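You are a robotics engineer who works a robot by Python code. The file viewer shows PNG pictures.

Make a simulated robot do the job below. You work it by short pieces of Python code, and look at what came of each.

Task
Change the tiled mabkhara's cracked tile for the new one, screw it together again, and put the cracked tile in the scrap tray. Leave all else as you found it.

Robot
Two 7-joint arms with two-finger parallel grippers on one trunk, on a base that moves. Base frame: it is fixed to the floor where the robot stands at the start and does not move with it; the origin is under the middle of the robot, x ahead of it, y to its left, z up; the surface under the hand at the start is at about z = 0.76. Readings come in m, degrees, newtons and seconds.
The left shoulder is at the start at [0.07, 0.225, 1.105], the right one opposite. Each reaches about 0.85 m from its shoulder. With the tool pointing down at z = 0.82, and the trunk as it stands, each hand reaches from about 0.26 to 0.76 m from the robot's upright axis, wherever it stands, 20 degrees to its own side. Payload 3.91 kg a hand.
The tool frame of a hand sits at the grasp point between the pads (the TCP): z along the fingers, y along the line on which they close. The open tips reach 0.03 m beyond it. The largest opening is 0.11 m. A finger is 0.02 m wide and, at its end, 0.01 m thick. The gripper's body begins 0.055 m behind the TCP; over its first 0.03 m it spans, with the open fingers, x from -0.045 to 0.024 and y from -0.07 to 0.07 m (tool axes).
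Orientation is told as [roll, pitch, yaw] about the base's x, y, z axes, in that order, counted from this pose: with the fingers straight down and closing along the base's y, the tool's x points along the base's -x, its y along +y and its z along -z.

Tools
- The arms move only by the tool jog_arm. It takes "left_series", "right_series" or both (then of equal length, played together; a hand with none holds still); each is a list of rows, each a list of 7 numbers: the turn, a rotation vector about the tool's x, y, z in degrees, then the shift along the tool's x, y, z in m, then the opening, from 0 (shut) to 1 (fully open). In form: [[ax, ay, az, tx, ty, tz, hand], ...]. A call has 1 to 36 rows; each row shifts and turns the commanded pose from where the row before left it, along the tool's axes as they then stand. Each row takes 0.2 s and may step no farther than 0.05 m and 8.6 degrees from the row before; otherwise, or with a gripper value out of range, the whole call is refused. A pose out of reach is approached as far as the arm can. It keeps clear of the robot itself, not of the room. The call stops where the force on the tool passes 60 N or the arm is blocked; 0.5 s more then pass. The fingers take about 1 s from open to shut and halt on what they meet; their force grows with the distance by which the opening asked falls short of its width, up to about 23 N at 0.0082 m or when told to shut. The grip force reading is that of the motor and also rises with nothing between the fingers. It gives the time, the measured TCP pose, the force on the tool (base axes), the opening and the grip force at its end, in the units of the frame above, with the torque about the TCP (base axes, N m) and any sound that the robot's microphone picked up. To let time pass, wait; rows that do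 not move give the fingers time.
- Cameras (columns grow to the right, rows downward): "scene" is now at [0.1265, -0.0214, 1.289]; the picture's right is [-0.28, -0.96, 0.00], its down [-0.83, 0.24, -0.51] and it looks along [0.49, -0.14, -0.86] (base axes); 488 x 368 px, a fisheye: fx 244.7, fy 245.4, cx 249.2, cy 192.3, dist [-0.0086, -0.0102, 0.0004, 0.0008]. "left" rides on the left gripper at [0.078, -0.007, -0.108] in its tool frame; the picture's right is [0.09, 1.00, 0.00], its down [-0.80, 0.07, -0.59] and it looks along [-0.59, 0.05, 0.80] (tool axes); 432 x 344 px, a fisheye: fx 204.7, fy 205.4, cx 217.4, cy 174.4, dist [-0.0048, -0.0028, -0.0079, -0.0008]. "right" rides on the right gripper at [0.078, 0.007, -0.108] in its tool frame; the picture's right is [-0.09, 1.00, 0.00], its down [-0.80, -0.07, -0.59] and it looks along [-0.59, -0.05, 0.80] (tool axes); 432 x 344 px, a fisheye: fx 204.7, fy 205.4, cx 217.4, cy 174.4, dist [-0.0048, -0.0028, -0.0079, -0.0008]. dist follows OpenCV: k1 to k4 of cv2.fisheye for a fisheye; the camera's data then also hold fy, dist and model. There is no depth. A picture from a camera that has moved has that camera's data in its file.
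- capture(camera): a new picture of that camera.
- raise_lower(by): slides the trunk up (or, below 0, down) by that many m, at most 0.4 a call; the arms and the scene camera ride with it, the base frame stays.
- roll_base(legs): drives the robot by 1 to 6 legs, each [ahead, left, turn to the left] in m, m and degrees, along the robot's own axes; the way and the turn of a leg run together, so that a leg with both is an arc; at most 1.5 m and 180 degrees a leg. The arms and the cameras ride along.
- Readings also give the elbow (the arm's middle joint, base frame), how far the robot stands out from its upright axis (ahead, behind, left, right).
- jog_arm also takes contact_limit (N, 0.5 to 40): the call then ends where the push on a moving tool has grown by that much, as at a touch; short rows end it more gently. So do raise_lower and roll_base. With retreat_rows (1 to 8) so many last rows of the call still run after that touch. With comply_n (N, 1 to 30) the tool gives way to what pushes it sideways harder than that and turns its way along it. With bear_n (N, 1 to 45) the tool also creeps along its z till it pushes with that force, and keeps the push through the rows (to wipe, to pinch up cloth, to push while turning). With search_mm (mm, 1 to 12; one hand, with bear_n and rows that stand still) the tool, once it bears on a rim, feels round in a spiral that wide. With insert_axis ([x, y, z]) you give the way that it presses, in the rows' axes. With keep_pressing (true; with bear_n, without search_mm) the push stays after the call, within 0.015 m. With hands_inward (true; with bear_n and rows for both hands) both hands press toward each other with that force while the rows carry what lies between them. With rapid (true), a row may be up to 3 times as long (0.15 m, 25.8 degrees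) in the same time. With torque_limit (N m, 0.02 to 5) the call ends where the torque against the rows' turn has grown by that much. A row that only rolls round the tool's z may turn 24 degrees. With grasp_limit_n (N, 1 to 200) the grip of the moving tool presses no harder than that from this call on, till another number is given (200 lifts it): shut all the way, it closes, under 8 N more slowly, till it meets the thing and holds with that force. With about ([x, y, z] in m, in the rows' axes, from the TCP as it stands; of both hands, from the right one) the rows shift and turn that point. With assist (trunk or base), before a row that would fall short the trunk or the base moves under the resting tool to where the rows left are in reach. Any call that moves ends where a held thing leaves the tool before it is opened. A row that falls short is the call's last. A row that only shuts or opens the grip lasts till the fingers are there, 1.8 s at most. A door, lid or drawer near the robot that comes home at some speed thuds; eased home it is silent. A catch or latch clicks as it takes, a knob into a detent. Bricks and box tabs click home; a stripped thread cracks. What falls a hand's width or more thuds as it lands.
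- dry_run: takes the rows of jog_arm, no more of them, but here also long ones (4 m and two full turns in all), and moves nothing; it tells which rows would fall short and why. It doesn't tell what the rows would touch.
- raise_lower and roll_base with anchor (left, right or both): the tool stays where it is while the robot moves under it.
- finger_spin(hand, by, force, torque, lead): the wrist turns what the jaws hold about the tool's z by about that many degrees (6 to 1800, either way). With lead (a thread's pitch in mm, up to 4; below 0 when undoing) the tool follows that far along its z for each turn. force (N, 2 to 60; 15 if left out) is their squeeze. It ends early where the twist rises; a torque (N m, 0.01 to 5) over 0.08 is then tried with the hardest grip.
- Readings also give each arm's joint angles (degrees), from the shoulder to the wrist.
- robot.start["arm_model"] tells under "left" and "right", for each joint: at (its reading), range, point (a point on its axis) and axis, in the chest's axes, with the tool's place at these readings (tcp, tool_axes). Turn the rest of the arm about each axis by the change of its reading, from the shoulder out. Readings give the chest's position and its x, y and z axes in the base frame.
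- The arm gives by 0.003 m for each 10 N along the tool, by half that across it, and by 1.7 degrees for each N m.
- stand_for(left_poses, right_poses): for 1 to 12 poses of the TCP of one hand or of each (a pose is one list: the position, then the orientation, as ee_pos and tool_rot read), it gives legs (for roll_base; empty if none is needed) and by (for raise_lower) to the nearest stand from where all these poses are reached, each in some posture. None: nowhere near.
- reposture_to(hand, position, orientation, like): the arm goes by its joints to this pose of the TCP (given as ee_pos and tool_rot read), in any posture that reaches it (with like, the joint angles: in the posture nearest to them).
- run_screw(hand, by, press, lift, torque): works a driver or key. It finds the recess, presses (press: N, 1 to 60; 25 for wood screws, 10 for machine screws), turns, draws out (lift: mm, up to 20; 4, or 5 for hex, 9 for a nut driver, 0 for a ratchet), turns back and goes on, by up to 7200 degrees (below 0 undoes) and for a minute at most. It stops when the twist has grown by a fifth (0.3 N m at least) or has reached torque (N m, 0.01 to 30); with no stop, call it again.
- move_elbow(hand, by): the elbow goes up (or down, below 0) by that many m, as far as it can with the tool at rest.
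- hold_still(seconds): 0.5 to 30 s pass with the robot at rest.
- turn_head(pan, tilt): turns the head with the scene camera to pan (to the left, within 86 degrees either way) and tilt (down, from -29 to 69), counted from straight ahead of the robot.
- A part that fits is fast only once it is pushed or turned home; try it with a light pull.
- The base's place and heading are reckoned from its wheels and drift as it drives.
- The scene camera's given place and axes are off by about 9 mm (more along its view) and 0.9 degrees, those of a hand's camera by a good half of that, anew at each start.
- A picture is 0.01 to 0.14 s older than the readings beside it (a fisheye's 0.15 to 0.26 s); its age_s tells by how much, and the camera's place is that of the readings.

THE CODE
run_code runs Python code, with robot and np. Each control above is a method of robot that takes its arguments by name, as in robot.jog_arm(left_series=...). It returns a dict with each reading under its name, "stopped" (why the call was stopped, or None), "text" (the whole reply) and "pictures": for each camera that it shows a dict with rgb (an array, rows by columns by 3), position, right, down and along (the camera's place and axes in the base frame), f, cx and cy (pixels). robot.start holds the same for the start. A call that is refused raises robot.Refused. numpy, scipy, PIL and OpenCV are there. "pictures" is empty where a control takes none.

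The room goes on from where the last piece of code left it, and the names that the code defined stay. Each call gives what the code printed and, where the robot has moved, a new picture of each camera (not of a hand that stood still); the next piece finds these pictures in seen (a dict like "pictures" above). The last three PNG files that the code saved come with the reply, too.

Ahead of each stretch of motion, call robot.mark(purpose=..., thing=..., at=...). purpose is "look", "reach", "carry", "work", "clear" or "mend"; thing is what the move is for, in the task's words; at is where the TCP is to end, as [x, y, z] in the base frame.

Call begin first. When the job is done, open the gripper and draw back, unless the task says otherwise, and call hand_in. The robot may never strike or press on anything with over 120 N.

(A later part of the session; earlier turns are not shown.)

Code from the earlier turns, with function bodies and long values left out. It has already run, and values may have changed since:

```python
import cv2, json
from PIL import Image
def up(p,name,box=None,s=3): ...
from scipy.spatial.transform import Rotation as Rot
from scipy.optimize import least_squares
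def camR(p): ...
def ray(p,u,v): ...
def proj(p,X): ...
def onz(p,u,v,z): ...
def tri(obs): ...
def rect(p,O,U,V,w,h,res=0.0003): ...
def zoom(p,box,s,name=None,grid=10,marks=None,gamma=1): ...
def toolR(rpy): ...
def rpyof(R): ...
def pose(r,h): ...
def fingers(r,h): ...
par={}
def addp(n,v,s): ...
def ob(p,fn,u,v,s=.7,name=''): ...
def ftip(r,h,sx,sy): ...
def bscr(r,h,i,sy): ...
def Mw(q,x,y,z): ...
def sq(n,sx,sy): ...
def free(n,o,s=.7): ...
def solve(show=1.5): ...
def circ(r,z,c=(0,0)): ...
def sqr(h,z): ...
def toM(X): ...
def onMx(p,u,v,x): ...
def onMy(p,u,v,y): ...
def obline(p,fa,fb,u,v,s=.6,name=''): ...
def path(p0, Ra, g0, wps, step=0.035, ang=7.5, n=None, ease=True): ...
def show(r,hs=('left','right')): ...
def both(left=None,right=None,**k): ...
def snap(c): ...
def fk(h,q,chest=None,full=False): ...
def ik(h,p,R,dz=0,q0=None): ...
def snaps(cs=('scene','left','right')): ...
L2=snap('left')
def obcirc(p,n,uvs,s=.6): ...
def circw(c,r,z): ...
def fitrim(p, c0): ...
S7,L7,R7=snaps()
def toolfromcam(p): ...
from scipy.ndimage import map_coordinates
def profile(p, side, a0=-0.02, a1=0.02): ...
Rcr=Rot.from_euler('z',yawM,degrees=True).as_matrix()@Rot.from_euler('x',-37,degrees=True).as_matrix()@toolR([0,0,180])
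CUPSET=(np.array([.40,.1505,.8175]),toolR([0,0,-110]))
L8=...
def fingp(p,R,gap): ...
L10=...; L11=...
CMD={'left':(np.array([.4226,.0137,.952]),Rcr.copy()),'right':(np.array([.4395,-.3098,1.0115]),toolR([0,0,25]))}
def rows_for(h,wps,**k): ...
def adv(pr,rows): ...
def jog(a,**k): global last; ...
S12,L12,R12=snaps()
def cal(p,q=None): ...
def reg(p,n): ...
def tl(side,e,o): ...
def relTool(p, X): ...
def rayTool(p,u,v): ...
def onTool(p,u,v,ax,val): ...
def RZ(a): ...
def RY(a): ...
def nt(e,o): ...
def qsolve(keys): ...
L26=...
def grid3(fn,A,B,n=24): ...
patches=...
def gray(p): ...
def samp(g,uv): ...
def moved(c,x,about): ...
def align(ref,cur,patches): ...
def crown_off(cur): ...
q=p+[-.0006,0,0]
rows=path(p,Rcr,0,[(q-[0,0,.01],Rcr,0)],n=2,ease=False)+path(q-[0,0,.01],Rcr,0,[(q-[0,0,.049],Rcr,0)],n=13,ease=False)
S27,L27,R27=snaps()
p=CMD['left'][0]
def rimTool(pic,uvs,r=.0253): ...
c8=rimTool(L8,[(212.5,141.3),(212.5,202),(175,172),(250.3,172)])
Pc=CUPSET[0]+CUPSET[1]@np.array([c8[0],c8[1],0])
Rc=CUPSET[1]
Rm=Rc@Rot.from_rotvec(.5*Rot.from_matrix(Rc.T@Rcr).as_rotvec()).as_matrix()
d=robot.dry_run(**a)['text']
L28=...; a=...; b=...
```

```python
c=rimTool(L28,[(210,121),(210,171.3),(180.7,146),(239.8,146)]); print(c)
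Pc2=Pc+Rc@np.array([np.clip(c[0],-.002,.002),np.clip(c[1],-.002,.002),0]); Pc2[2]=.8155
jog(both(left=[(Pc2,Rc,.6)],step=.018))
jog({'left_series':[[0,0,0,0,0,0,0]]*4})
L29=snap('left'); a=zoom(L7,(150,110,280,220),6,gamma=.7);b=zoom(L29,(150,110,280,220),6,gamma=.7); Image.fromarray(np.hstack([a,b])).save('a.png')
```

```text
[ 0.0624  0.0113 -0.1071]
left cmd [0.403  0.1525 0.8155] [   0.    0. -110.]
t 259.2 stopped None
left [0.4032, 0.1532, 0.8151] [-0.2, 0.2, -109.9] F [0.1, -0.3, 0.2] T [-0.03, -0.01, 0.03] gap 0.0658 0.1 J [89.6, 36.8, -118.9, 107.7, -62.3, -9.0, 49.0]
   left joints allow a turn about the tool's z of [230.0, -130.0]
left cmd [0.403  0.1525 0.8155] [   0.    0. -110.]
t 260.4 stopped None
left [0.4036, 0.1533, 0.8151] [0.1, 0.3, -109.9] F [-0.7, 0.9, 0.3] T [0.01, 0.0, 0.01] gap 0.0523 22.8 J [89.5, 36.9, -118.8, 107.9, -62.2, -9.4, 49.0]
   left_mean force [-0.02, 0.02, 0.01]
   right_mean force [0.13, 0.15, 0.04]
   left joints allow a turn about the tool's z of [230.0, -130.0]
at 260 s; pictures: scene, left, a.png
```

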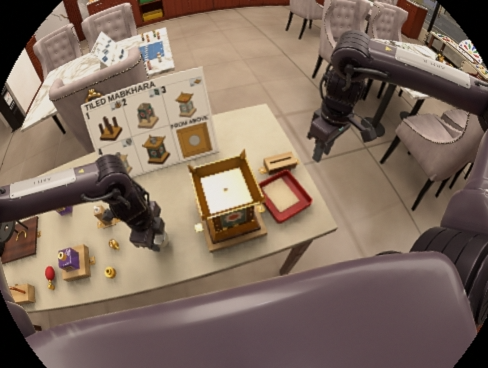

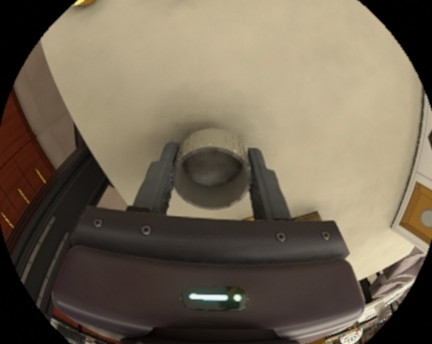

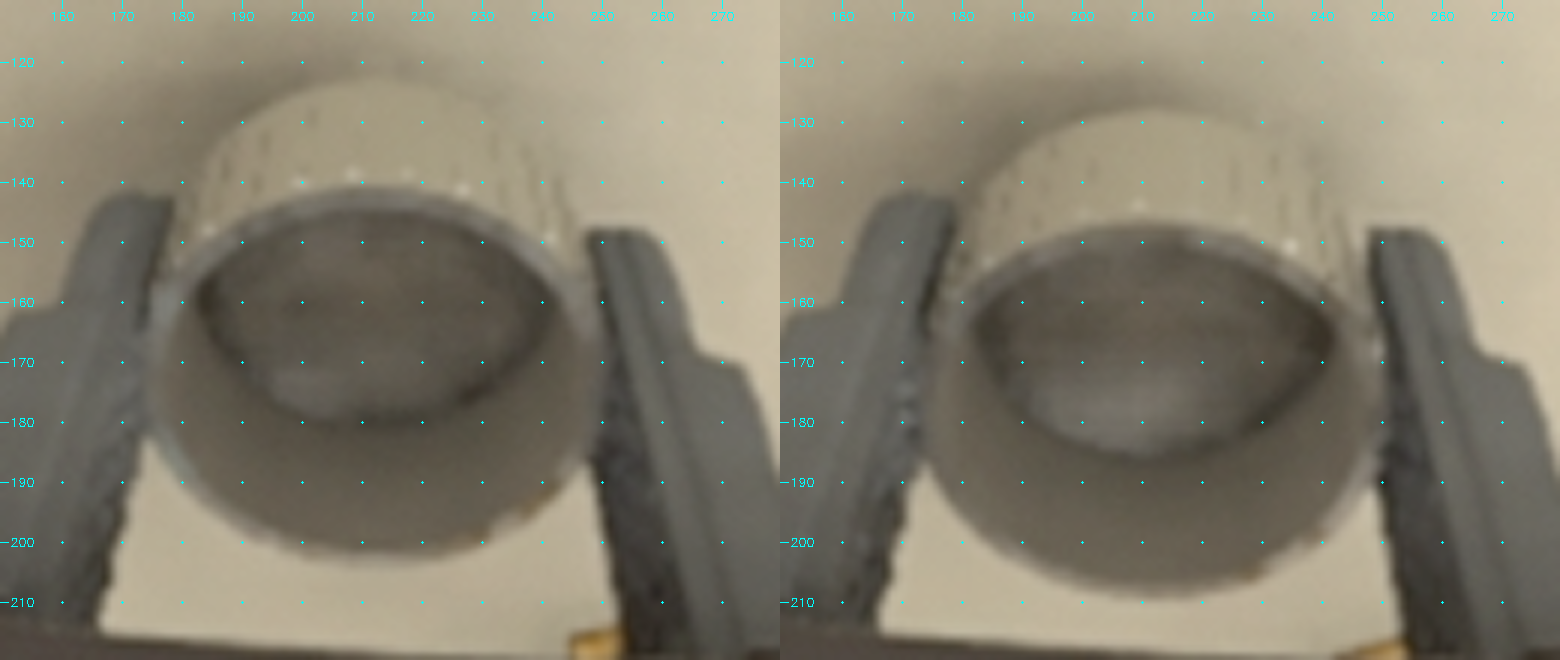

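```python
def rimTool(pic,uvs,r=.0253,z0=0.):
    f=lambda x:[np.linalg.norm(onTool(pic,u,v,2,x[2])[:2]-x[:2])-r for u,v in uvs]
    return least_squares(f,[0,0,z0],x_scale=.001,bounds=([-.01,-.01,z0-.01],[.01,.01,z0+.01])).x
cH=rimTool(L29,[(212,148),(212,208.3),(174.5,178),(250.5,178)]); print(cH)
rod=np.array([.4275,-.0627,0]); Ph=rod-Rc@np.array([cH[0],cH[1],0]); Ph[2]=.997; print(Ph)
robot.mark(purpose='carry',thing='cup that screws the mabkhara together',at=[Ph[0],Ph[1],.983])
p=CMD['left'][0]
a=both(left=[(p+[0,0,.06],Rc,0),([.408,.135,.98],Rc,0),([.416,.07,1.04],Rc,0),([.425,-.04,1.04],Rc,0),(Ph+[0,0,.025],Rc,0),(Ph,Rc,0)],step=.03)
d=robot.dry_run(**a)['text'];print(d)
if d.startswith('every'):
    jog(a); S30,L30,R30=snaps()
    a=zoom(L2,(80,25,320,230),4,gamma=.8);b=zoom(L30,(80,25,320,230),4,gamma=.8); Image.fromarray(np.hstack([a,b])).save('a.png')
    zoom(R30,(350,150,432,245),11,'b.png',gamma=.8)
```

```text
[-0.0016  0.0002 -0.0001]
[ 0.4278 -0.0611  0.997 ]
every row is in reach
left cmd [ 0.4278 -0.0611  0.997 ] [   0.    0. -110.]
t 263.9 stopped None
left [0.43, -0.0603, 0.9958] [0.1, -0.1, -109.8] F [-0.4, 0.0, -0.3] T [0.03, 0.0, -0.01] gap 0.0523 22.8 J [114.4, 0.6, -111.0, 93.0, -67.8, 23.1, 72.6]
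   left joints allow a turn about the tool's z of [180.0, -100.0]
at 264 s; pictures: scene, left, a.png, b.png
```

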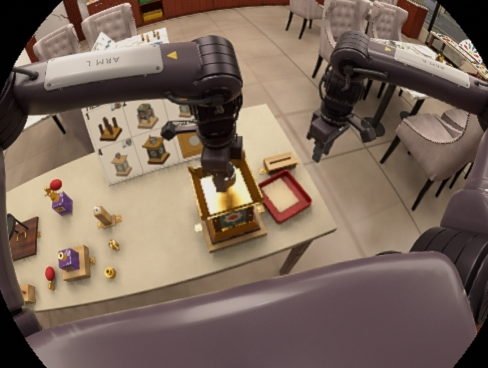

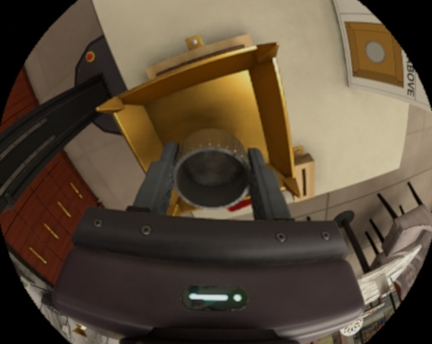

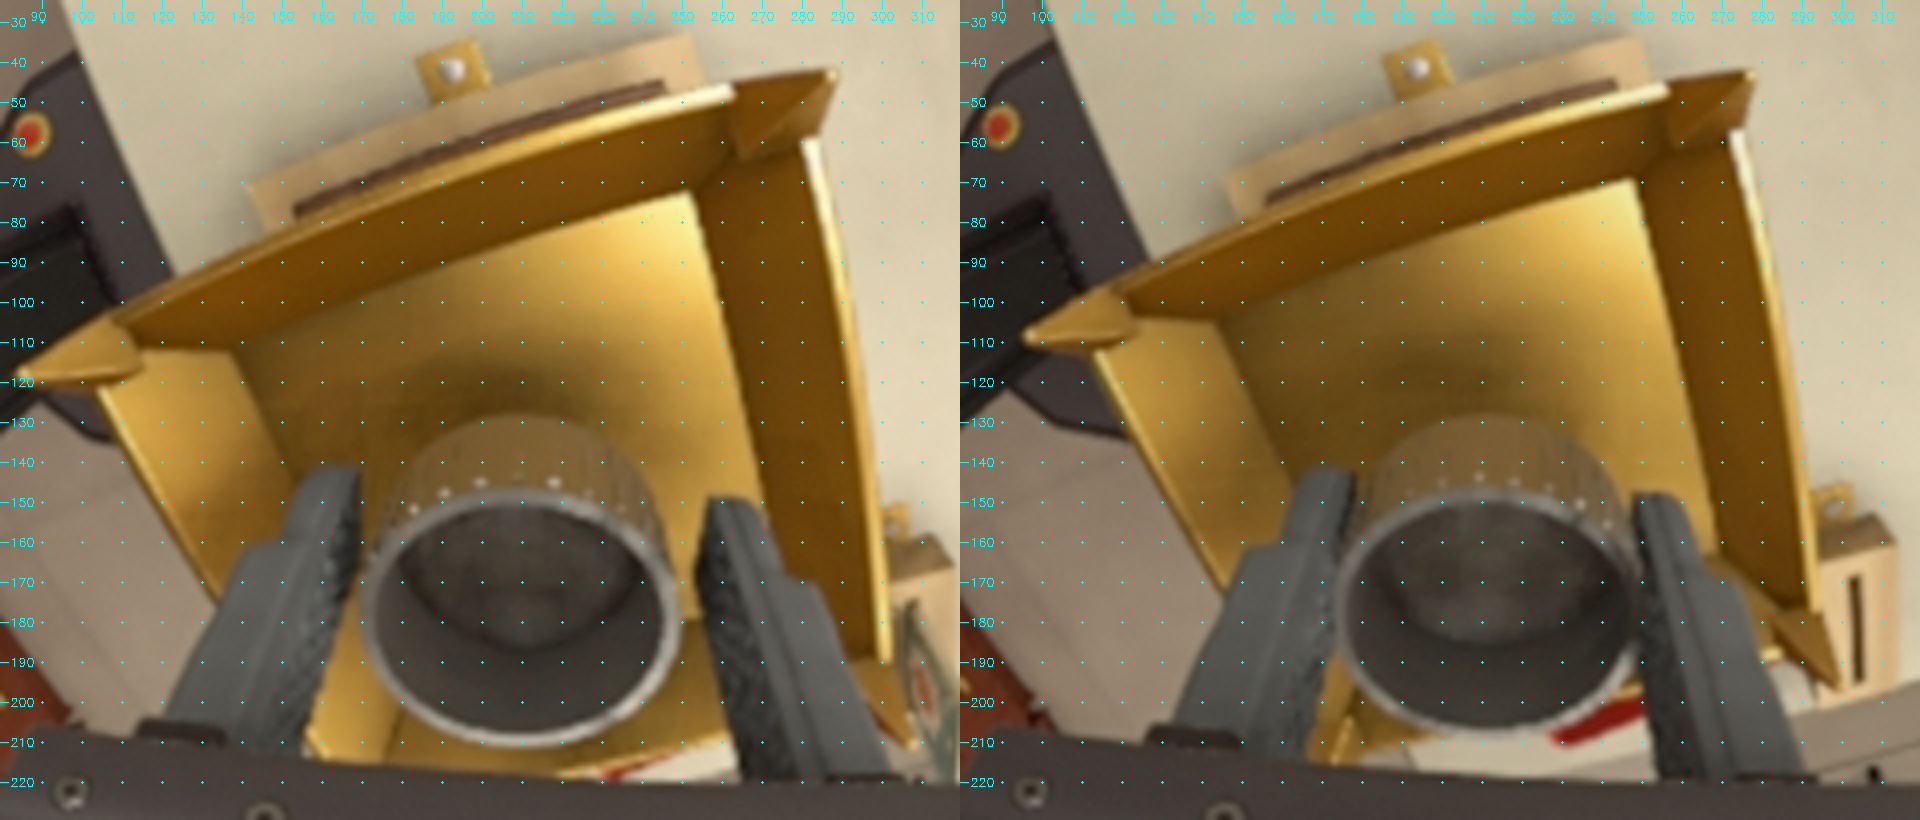

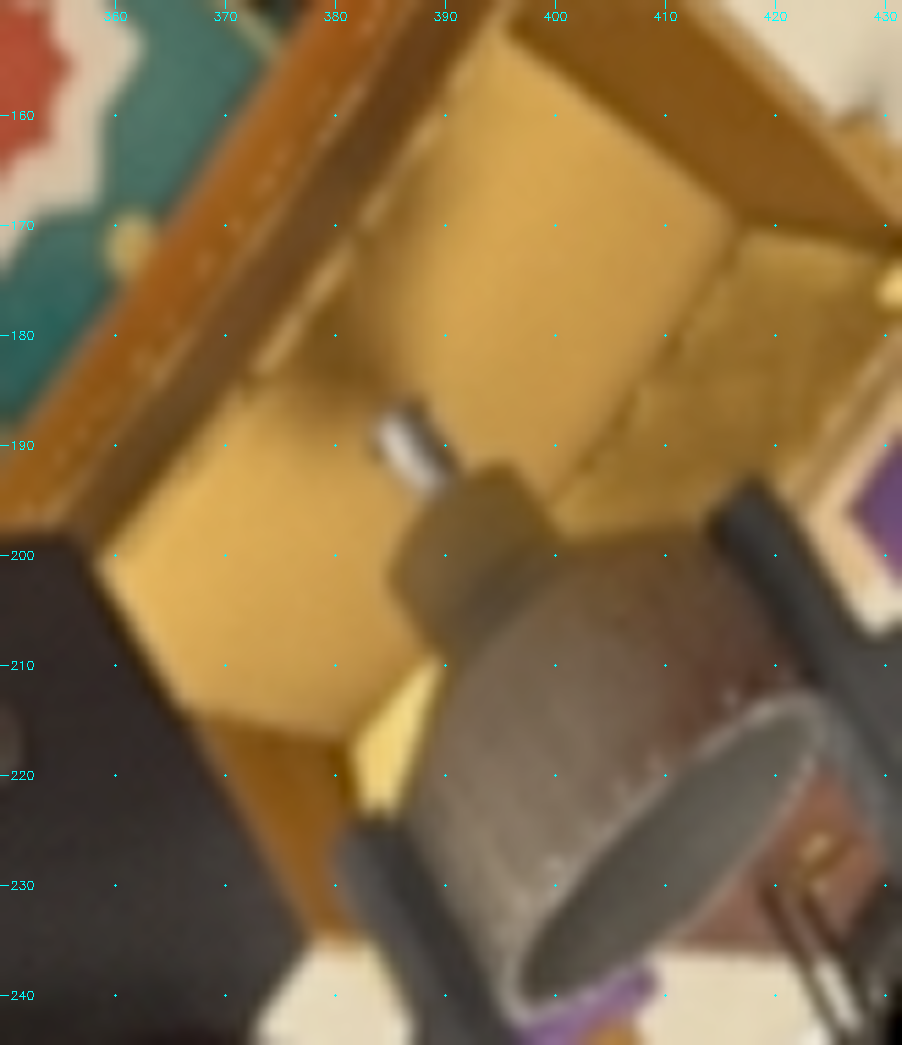

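```python
def wallpt(side,t,s):
    ex={'+y':(0,1),'+x':(1,0),'-x':(-1,0)}[side]; ey=(-ex[1],ex[0]); o=.0504+.6*s; return Mw(par,o*ex[0]+t*ey[0],o*ex[1]+t*ey[1],.9202+.8*s)
pc=[grid3(lambda a,b:wallpt('+y',a,b),(-.045,.045),(-.003,.031)),grid3(lambda a,b:wallpt('+x',a,b),(-.02,.045),(-.003,.031)),grid3(lambda a,b:wallpt('-x',a,b),(-.045,-.01),(-.002,.031)),
 grid3(lambda a,b:Mw(par,a,b,.7615),(-.014,.014),(.088,.11),16),grid3(lambda a,b:Mw(par,a,b,.7787),(.065,.092),(.074,.092),16),grid3(lambda a,b:Mw(par,a,b,.7787),(-.092,-.07),(.074,.092),16)]
def cup_in(c,uvs,z0):
    f=lambda x:[np.linalg.norm(onz(c,u,v,x[2])[:2]-x[:2])-.0253 for u,v in uvs]
    return least_squares(f,[.4275,-.0627,z0],x_scale=.001).x
c30=align(L2,L30,pc)
A=cup_in(cal(L2),[(210,148.7),(210,209.5),(172.7,180),(247.7,180)],.976); B=cup_in(c30,[(212,148),(212,208.3),(174.5,178),(250.5,178)],.997)
print(A,B,(B-A)*1000, np.degrees(Rot.from_matrix(camR(c30)@camR(cal(L2)).T).as_rotvec()))
zoom(L30,(160,130,265,220),10,'a.png',gamma=.8);
```

```text
align [ 1.2 -0.3 -0.7  5.4  3.4  0.9] rms 0.19
[ 0.4277 -0.0629  0.9758] [ 0.4307 -0.063   0.995 ] [ 2.9978 -0.1003 19.2362] [-0.1995  0.188   0.283 ]
at 264 s; pictures: a.png
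```

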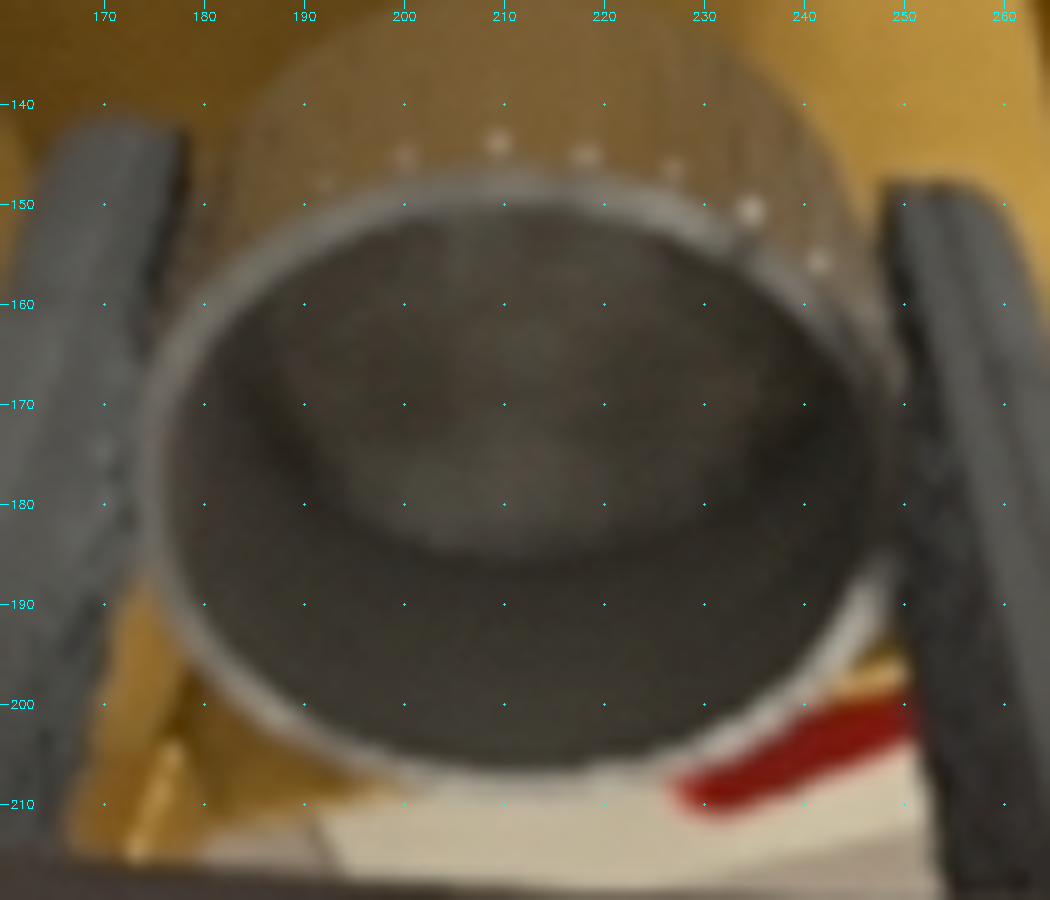

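```python
c=cal(R30); img=cv2.GaussianBlur(R30['rgb'].astype(np.float32),(0,0),.3)
v=par['M'][:2]-c['position'][:2]; v/=np.linalg.norm(v); side=np.array([v[1],-v[0],0]); print(side)
im=rect(c,np.r_[par['M'][:2],.95],side,[0,0,-1],.08,.09,.0001)
for x in range(0,800,50): cv2.line(im,(x,0),(x,12),(0,255,255),1); cv2.putText(im,str((x-400)//10),(x-8,26),0,.4,(0,255,255),1)
cv2.line(im,(400,30),(400,900),(255,0,255),1); Image.fromarray(im).save('a.png')
g=rect(c,np.r_[par['M'][:2],.95],side,[0,0,-1],.08,.09,.0001).astype(float)[...,0]
for z in(.924,.927,.930,.942,.945,.948):
    row=g[int((.995-z)/.0001)]; gr=np.gradient(cv2.GaussianBlur(row[None],(0,0),4)[0]); s=slice(250,550)
    print(z,(np.argmin(gr[250:400])+250-400)/10,(np.argmax(gr[400:550]))/10)
```

```text
[ 0.9777 -0.2098  0.    ]
0.924 -5.5 0.0
0.927 -4.7 0.0
0.93 -5.1 0.0
0.942 -10.2 13.0
0.945 -9.9 13.0
0.948 -9.9 13.1
at 264 s; pictures: a.png
```

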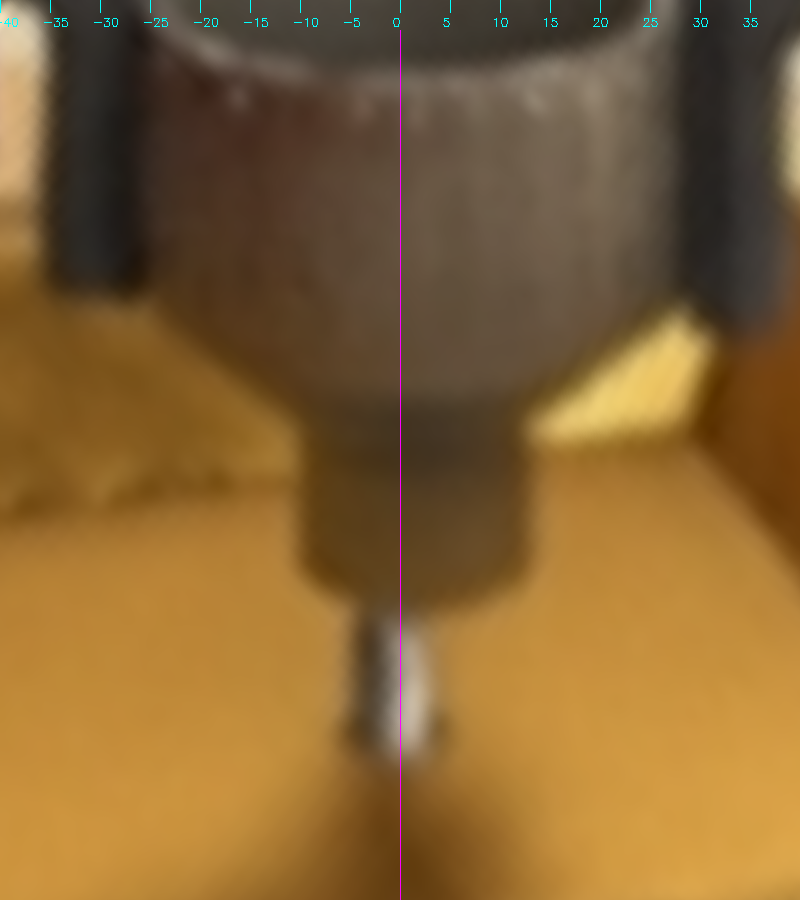

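```python
p=CMD['left'][0]; q=p+[-.0024,.0001,0]
rows=path(p,Rc,0,[(q-[0,0,.002],Rc,0)],n=1)+path(q-[0,0,.002],Rc,0,[(q-[0,0,.02],Rc,0)],n=9,ease=False)
jog({'left_series':rows},contact_limit=3)
L31,R31=snap('left'),snap('right')
def cupoff(pic,z0):
    c=align(L2,pic,pc); B=cup_in(c,[(211.9,148),(211.9,208.3),(174.3,178),(249.7,178)],z0); print('cup off',(B-A)*1000)
cupoff(L31,.985)
def sideview(pic):
    im=rect(cal(pic),np.r_[par['M'][:2],.95],side,[0,0,-1],.08,.09,.0001)
    for y in range(0,900,50): cv2.line(im,(0,y),(12,y),(0,255,255),1); cv2.putText(im,'%.3f'%(.995-y*.0001),(14,y+4),0,.4,(0,255,255),1)
    return im
Image.fromarray(np.hstack([sideview(R30),sideview(R31)])).save('a.png')
```

```text
!! commanded pose taken from the reading; planned end [ 0.4254 -0.061   0.977 ]
left cmd [ 0.428  -0.0613  0.9882] [   0.    0. -110.]
t 265.5 stopped stopped in row 6 (left hand): the force on the tool changed by as much as was asked; the commanded pose now lies on the row's line, as far along as the tool got
left [0.428, -0.0613, 0.9882] [0.1, 0.0, -109.8] F [0.5, 0.1, -2.1] T [0.02, -0.04, 0.01] gap 0.0523 23.4 J [113.7, 0.5, -111.1, 93.4, -67.6, 22.2, 73.1]
   left joints allow a turn about the tool's z of [180.0, -100.0]
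   stopped in row 6 (left hand) the force on the tool changed by as much as was asked; the commanded pose now lies on the row's line, as far along as the tool got
align [ 0.7 -0.  -1.5  2.9  1.1  0.9] rms 0.19
cup off [-0.4016 -0.7733 12.8222]
at 265 s; pictures: scene, left, a.png
```

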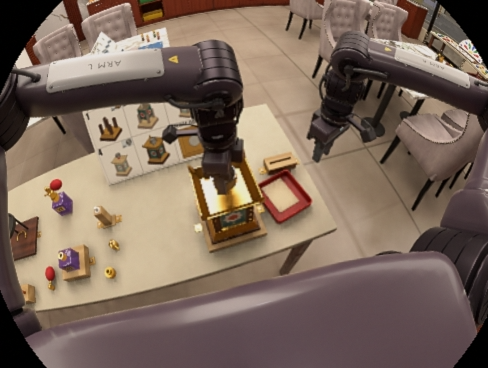

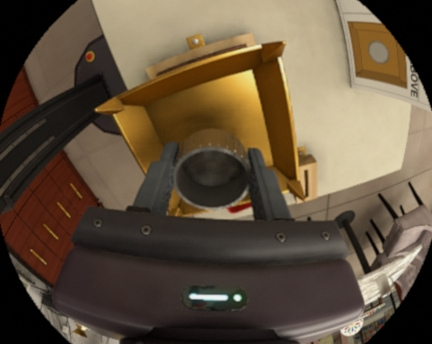

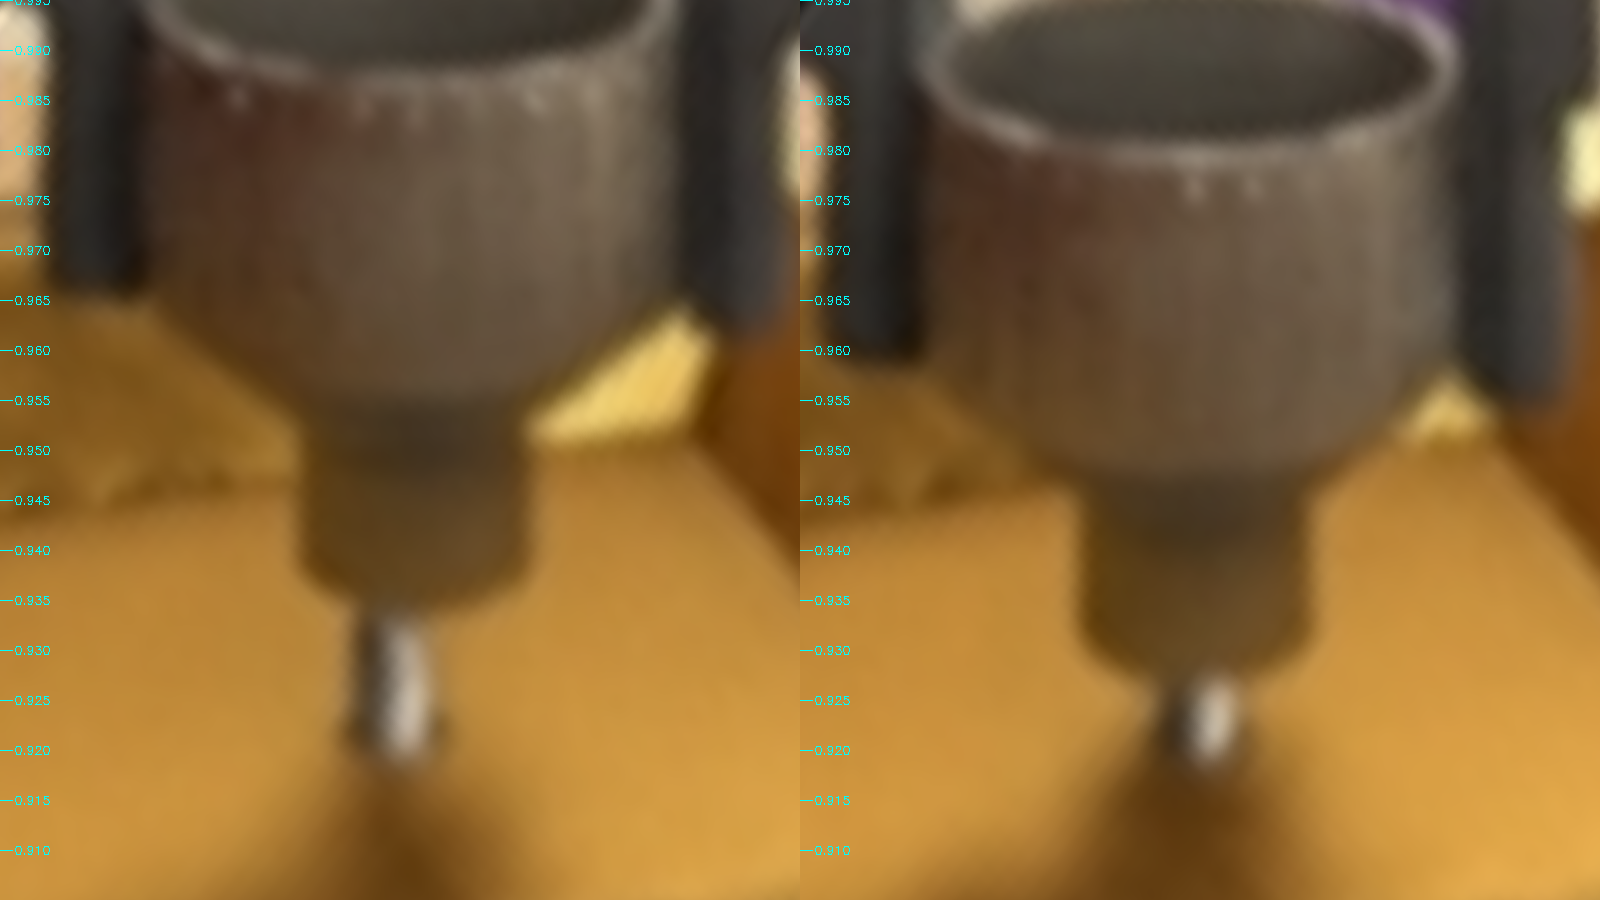

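```python
jog({'left_series':[[0,0,0,0,0,0,0]]*3},bear_n=5,search_mm=3)
L32,R32=snap('left'),snap('right'); cupoff(L32,.985)
Image.fromarray(np.hstack([sideview(R31),sideview(R32)])).save('a.png')
```

```text
!! commanded pose taken from the reading; planned end [ 0.428  -0.0613  0.9882]
left cmd [ 0.4277 -0.0604  0.9827] [   0.    0. -110.]
t 270.9 stopped stopped in row 3 (left hand): it sank and bears again, or is held from two sides; the commanded pose is now the measured one
left [0.4277, -0.0604, 0.9827] [-0.4, 0.2, -109.9] F [-2.6, 0.6, -1.4] T [-0.03, -0.05, 0.0] gap 0.052 22.6 J [112.7, 0.2, -111.5, 92.8, -67.8, 21.6, 72.5]
   left_mean force [-0.72, 0.28, 3.16]
   right_mean force [-0.08, -0.05, 0.01]
   left joints allow a turn about the tool's z of [180.0, -100.0]
   the left tool went since the first touch [0.0011, 0.0016, -0.0069]
   stopped in row 3 (left hand) it sank and bears again, or is held from two sides; the commanded pose is now the measured one
align [-0.3 -1.  -1.   3.5  0.1  1.3] rms 0.17
cup off [-0.3954  0.0245  5.7739]
at 271 s; pictures: scene, left, a.png
```

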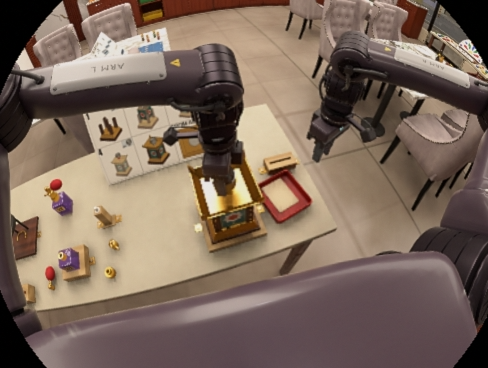

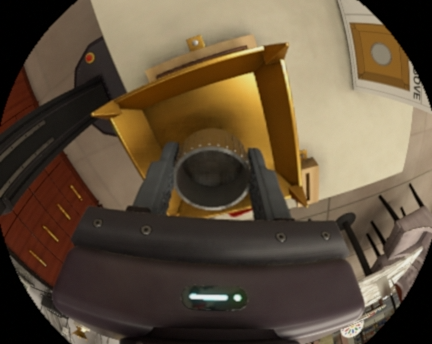

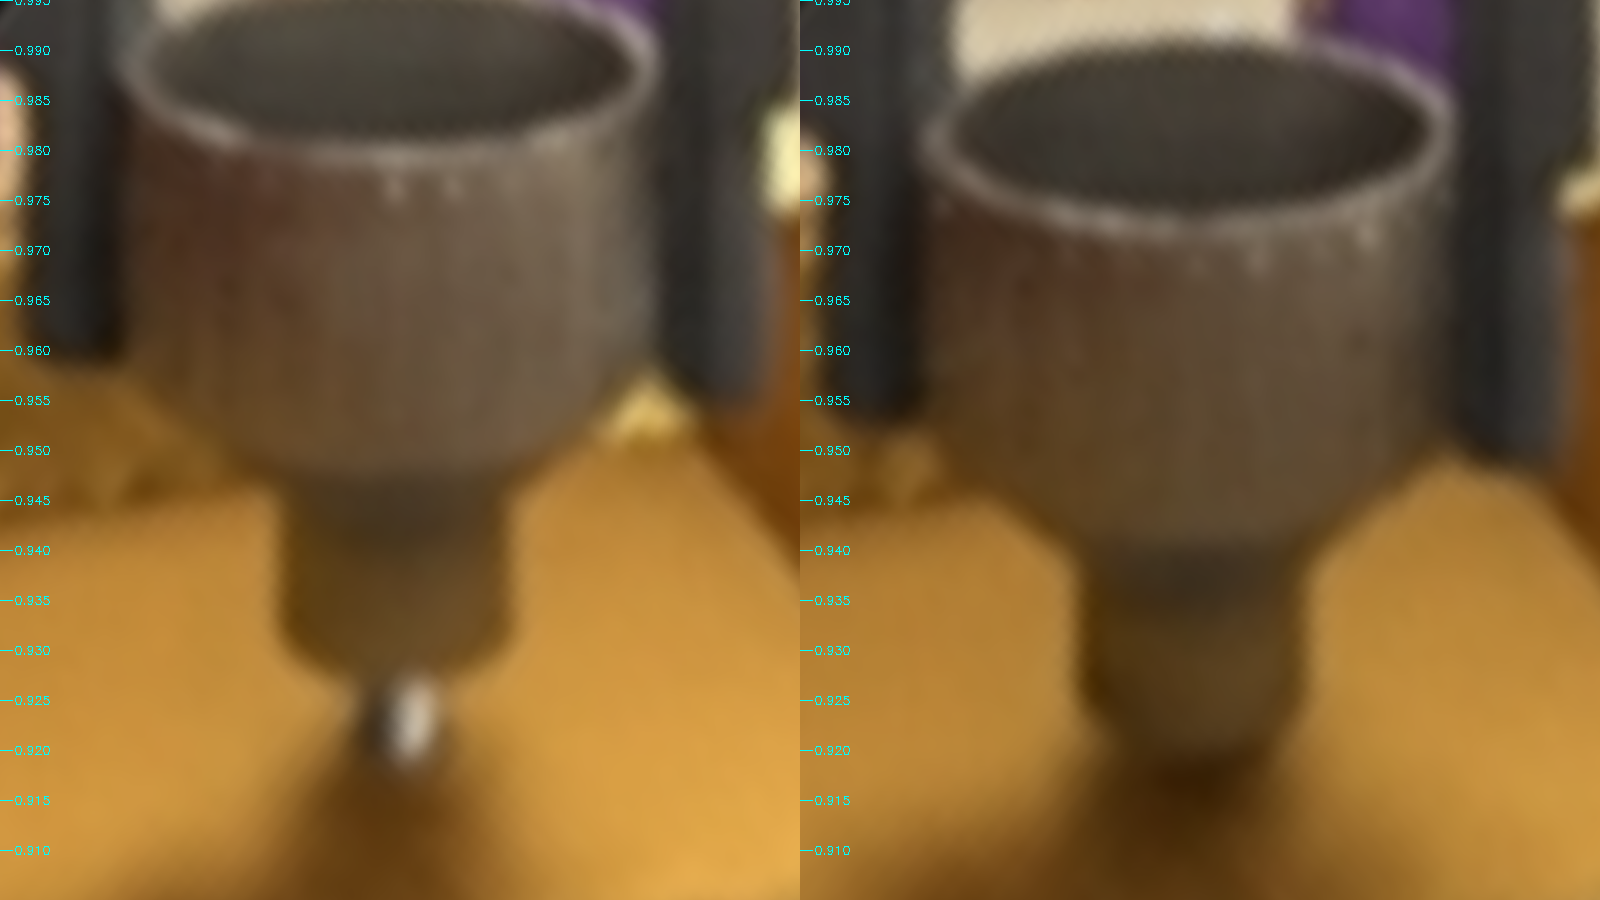

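```python
robot.mark(purpose='work',thing='cup that screws the mabkhara together',at=[.427,-.0625,.976])
last=robot.jog_arm(left_series=[[0,0,10,0,0,0,0]]*12,bear_n=3,torque_limit=.25,about=[-.0016,0,0]); show(last,['left'])
L33,R33=snap('left'),snap('right')
Image.fromarray(np.hstack([sideview(R32),sideview(R33)])).save('a.png'); zoom(L33,(160,130,265,220),8,'b.png',gamma=.8);
```

```text
t 273.7 stopped None
left [0.4294, -0.0639, 0.9821] [-0.2, -0.2, 129.8] F [2.0, -4.4, 3.1] T [-0.07, -0.18, 0.07] gap 0.052 23.1 J [125.9, -6.2, -125.8, 96.0, -46.7, 31.4, -37.1]
   left joints allow a turn about the tool's z of [80.0, -220.0]
at 274 s; pictures: scene, left, a.png, b.png
```

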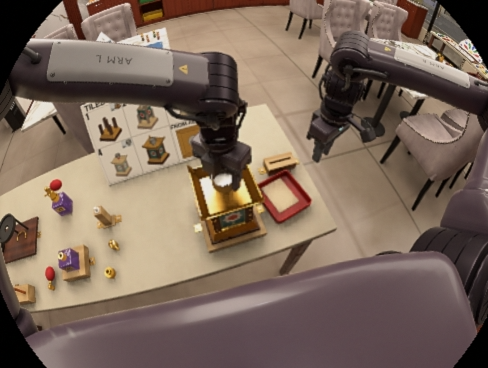

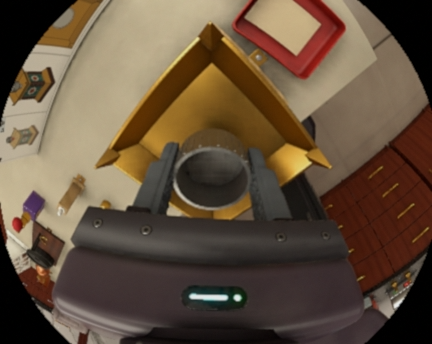

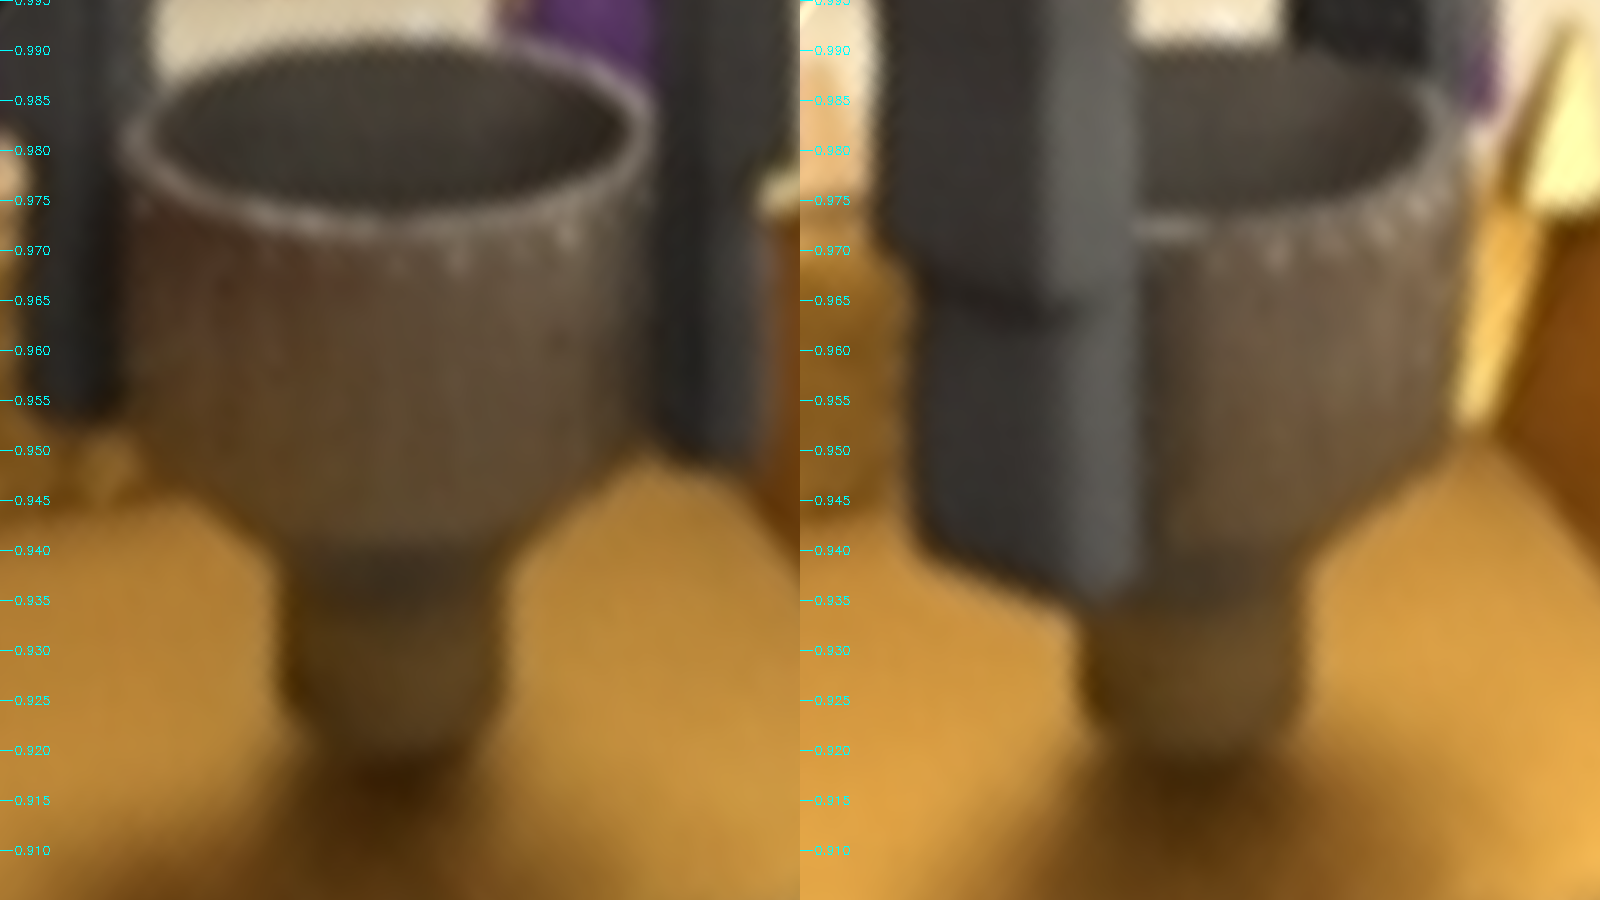

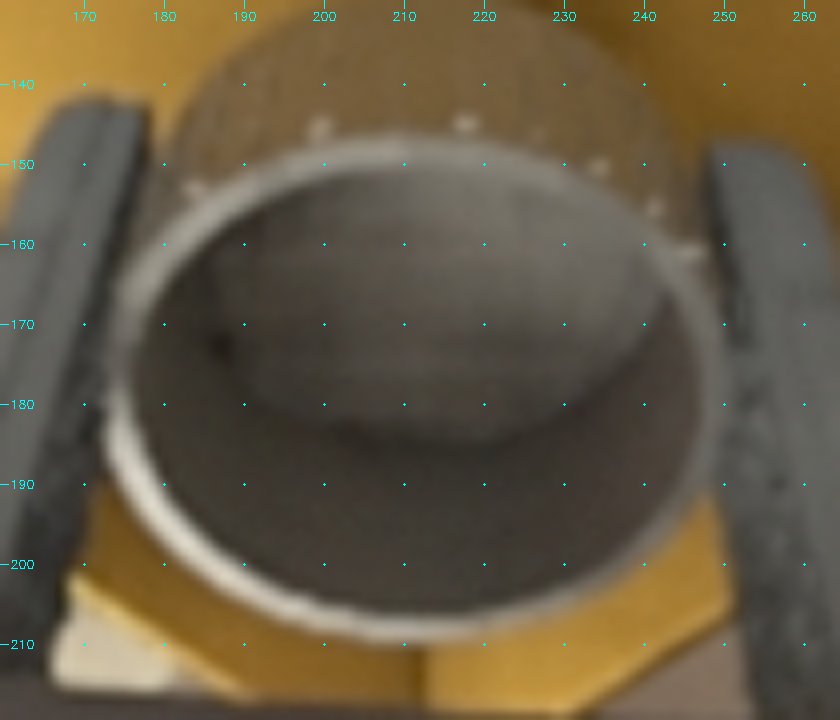

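```python
rows=[[0,0,0,0,0,0,.6],[0,0,0,-.0015,0,0,.6]]+[[0,0,-20,0,0,0,.6]]*9
last=robot.jog_arm(left_series=rows); show(last,['left'])
L34=snap('left'); zoom(L34,(160,130,265,220),8,'b.png',gamma=.8); print(fitrim(L34,[.427,-.0623,.981]))
last=robot.finger_spin(hand='left',by=1800,force=15,torque=.5,lead=1.25); show(last,['left'])
L35,R35=snap('left'),snap('right'); print(fitrim(L35,[.427,-.0623,last['left_ee_pos'][2]]))
Image.fromarray(np.hstack([sideview(R32),sideview(R35)])).save('a.png')
```

```text
t 277.6 stopped None
left [0.4273, -0.0623, 0.9802] [-0.1, 0.4, -49.6] F [-1.1, -0.5, 0.7] T [0.03, 0.02, 0.02] gap 0.0661 0.1 J [110.4, 0.6, -109.1, 92.0, -70.6, 19.8, 131.6]
   left joints allow a turn about the tool's z of [200.0, -40.0]
(array([ 0.427 , -0.0621,  0.9834]), np.float64(82.18387603759766))
t 338.5 stopped None
left [0.4277, -0.0623, 0.978] [-0.1, -0.2, 129.3] F [-0.2, 0.5, 0.2] T [-0.01, -0.01, 0.0] gap 0.0662 0.1 J [109.3, 0.6, -108.3, 91.7, -71.5, 18.7, -49.7]
   left_mean force [0.0, -0.14, -0.3]
   right_mean force [0.02, 0.2, 0.08]
   fingers rolled 1080.0
   strokes 7
(array([ 0.4278, -0.0651,  0.9769]), np.float64(43.907711029052734))
at 339 s; pictures: scene, left, b.png, a.png
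```

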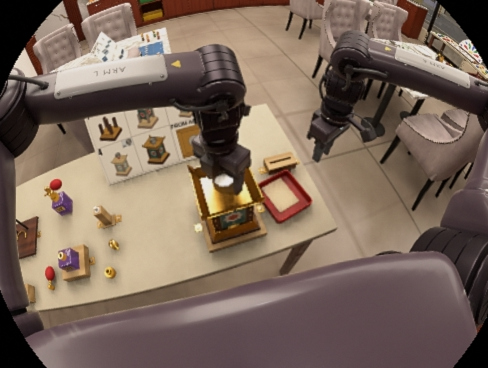

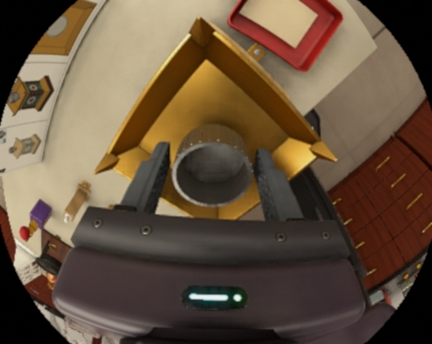

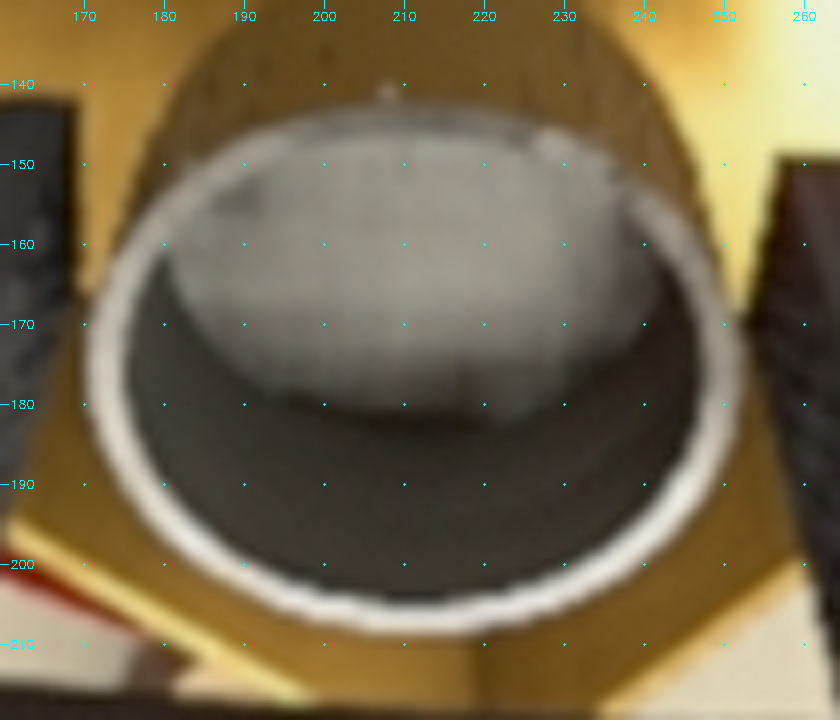

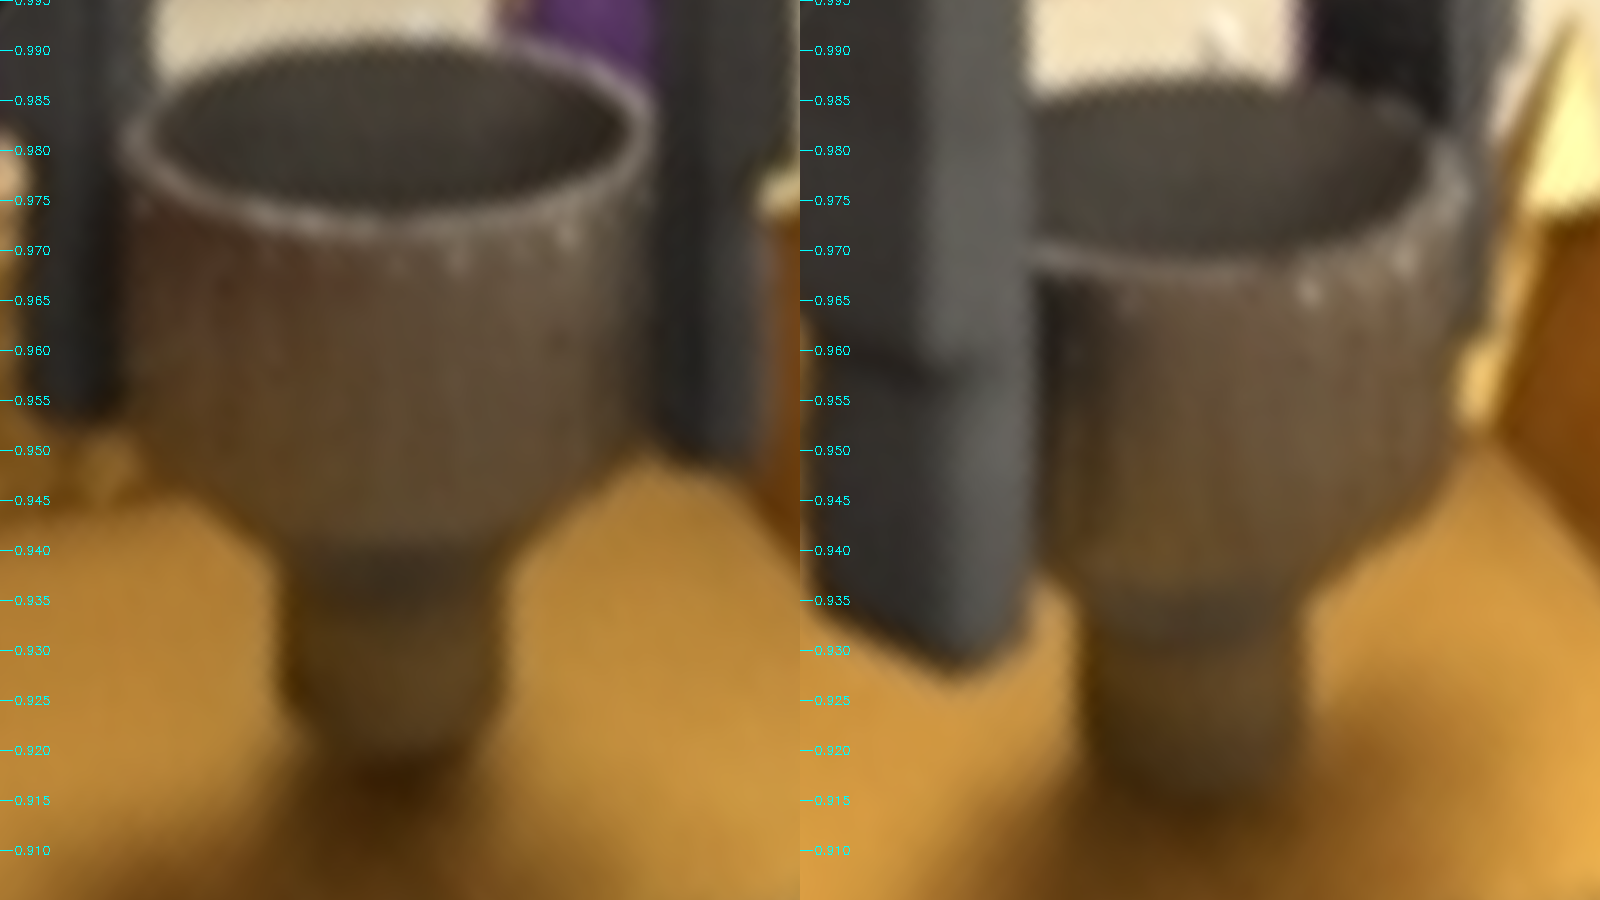

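```python
last=robot.finger_spin(hand='left',by=1080,force=15,torque=.5,lead=1.25); show(last,['left']); print(last['text'])
L36,R36=snap('left'),snap('right'); print(fitrim(L36,[.427,-.0623,last['left_ee_pos'][2]]))
Image.fromarray(np.hstack([sideview(R35),sideview(R36)])).save('a.png')
```

```text
t 373.1 stopped the twist at the wrist rose to the torque asked for
left [0.4286, -0.0628, 0.9778] [-0.1, -0.6, 145.6] F [-0.7, 0.1, 1.0] T [0.0, -0.01, 0.0] gap 0.0664 0.1 J [101.3, 2.1, -99.7, 88.8, -81.3, 11.7, -37.8]
   left_mean force [0.11, 0.17, -0.39]
   right_mean force [-0.25, -0.03, 0.14]
   fingers rolled 340.0
   strokes 5
t: 373.1
left_ee_pos: [0.4286, -0.0628, 0.9778]
left_tool_rot: [-0.1, -0.6, 145.6]
left_force: [-0.7, 0.1, 1.0]
left_mean force: [0.11, 0.17, -0.39]
left_torque: [0.0, -0.01, 0.0]
left_finger_gap: 0.0664
left_finger_force: 0.1
left_joint angles: [101.3, 2.1, -99.7, 88.8, -81.3, 11.7, -37.8]
left_elbow: [0.3627, 0.2178, 1.2826]
right_ee_pos: [0.4385, -0.3096, 0.9855]
right_tool_rot: [-0.2, 0.0, 25.2]
right_force: [0.6, 0.0, 0.2]
right_mean force: [-0.25, -0.03, 0.14]
right_torque: [0.02, 0.01, 0.01]
right_finger_gap: 0.028
right_finger_force: 0.1
right_joint angles: [124.7, 60.7, -128.8, 112.1, -76.7, 11.7, 112.0]
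right_elbow: [0.2095, -0.4802, 1.308]
trunk travel left (down, up): [-0.723, 0.217]
robot x, y, heading: [-0.004, -0.0003, 0.3]
stands out: [0.524, 0.265, 0.282, 0.56]
chest position: [0.0055, -0.0018, 1.2277]
chest axes: [[1.0, 0.0, -0.0041], [0.0, 1.0, 0.0018], [0.0041, -0.0018, 1.0]]
head pan, tilt: [-16.0, 59.0]
fingers rolled: 340.0
strokes: 5
stopped: the twist at the wrist rose to the torque asked for
(array([ 0.4282, -0.0623,  0.978 ]), np.float64(15.241437911987305))
at 373 s; pictures: scene, left, a.png
```

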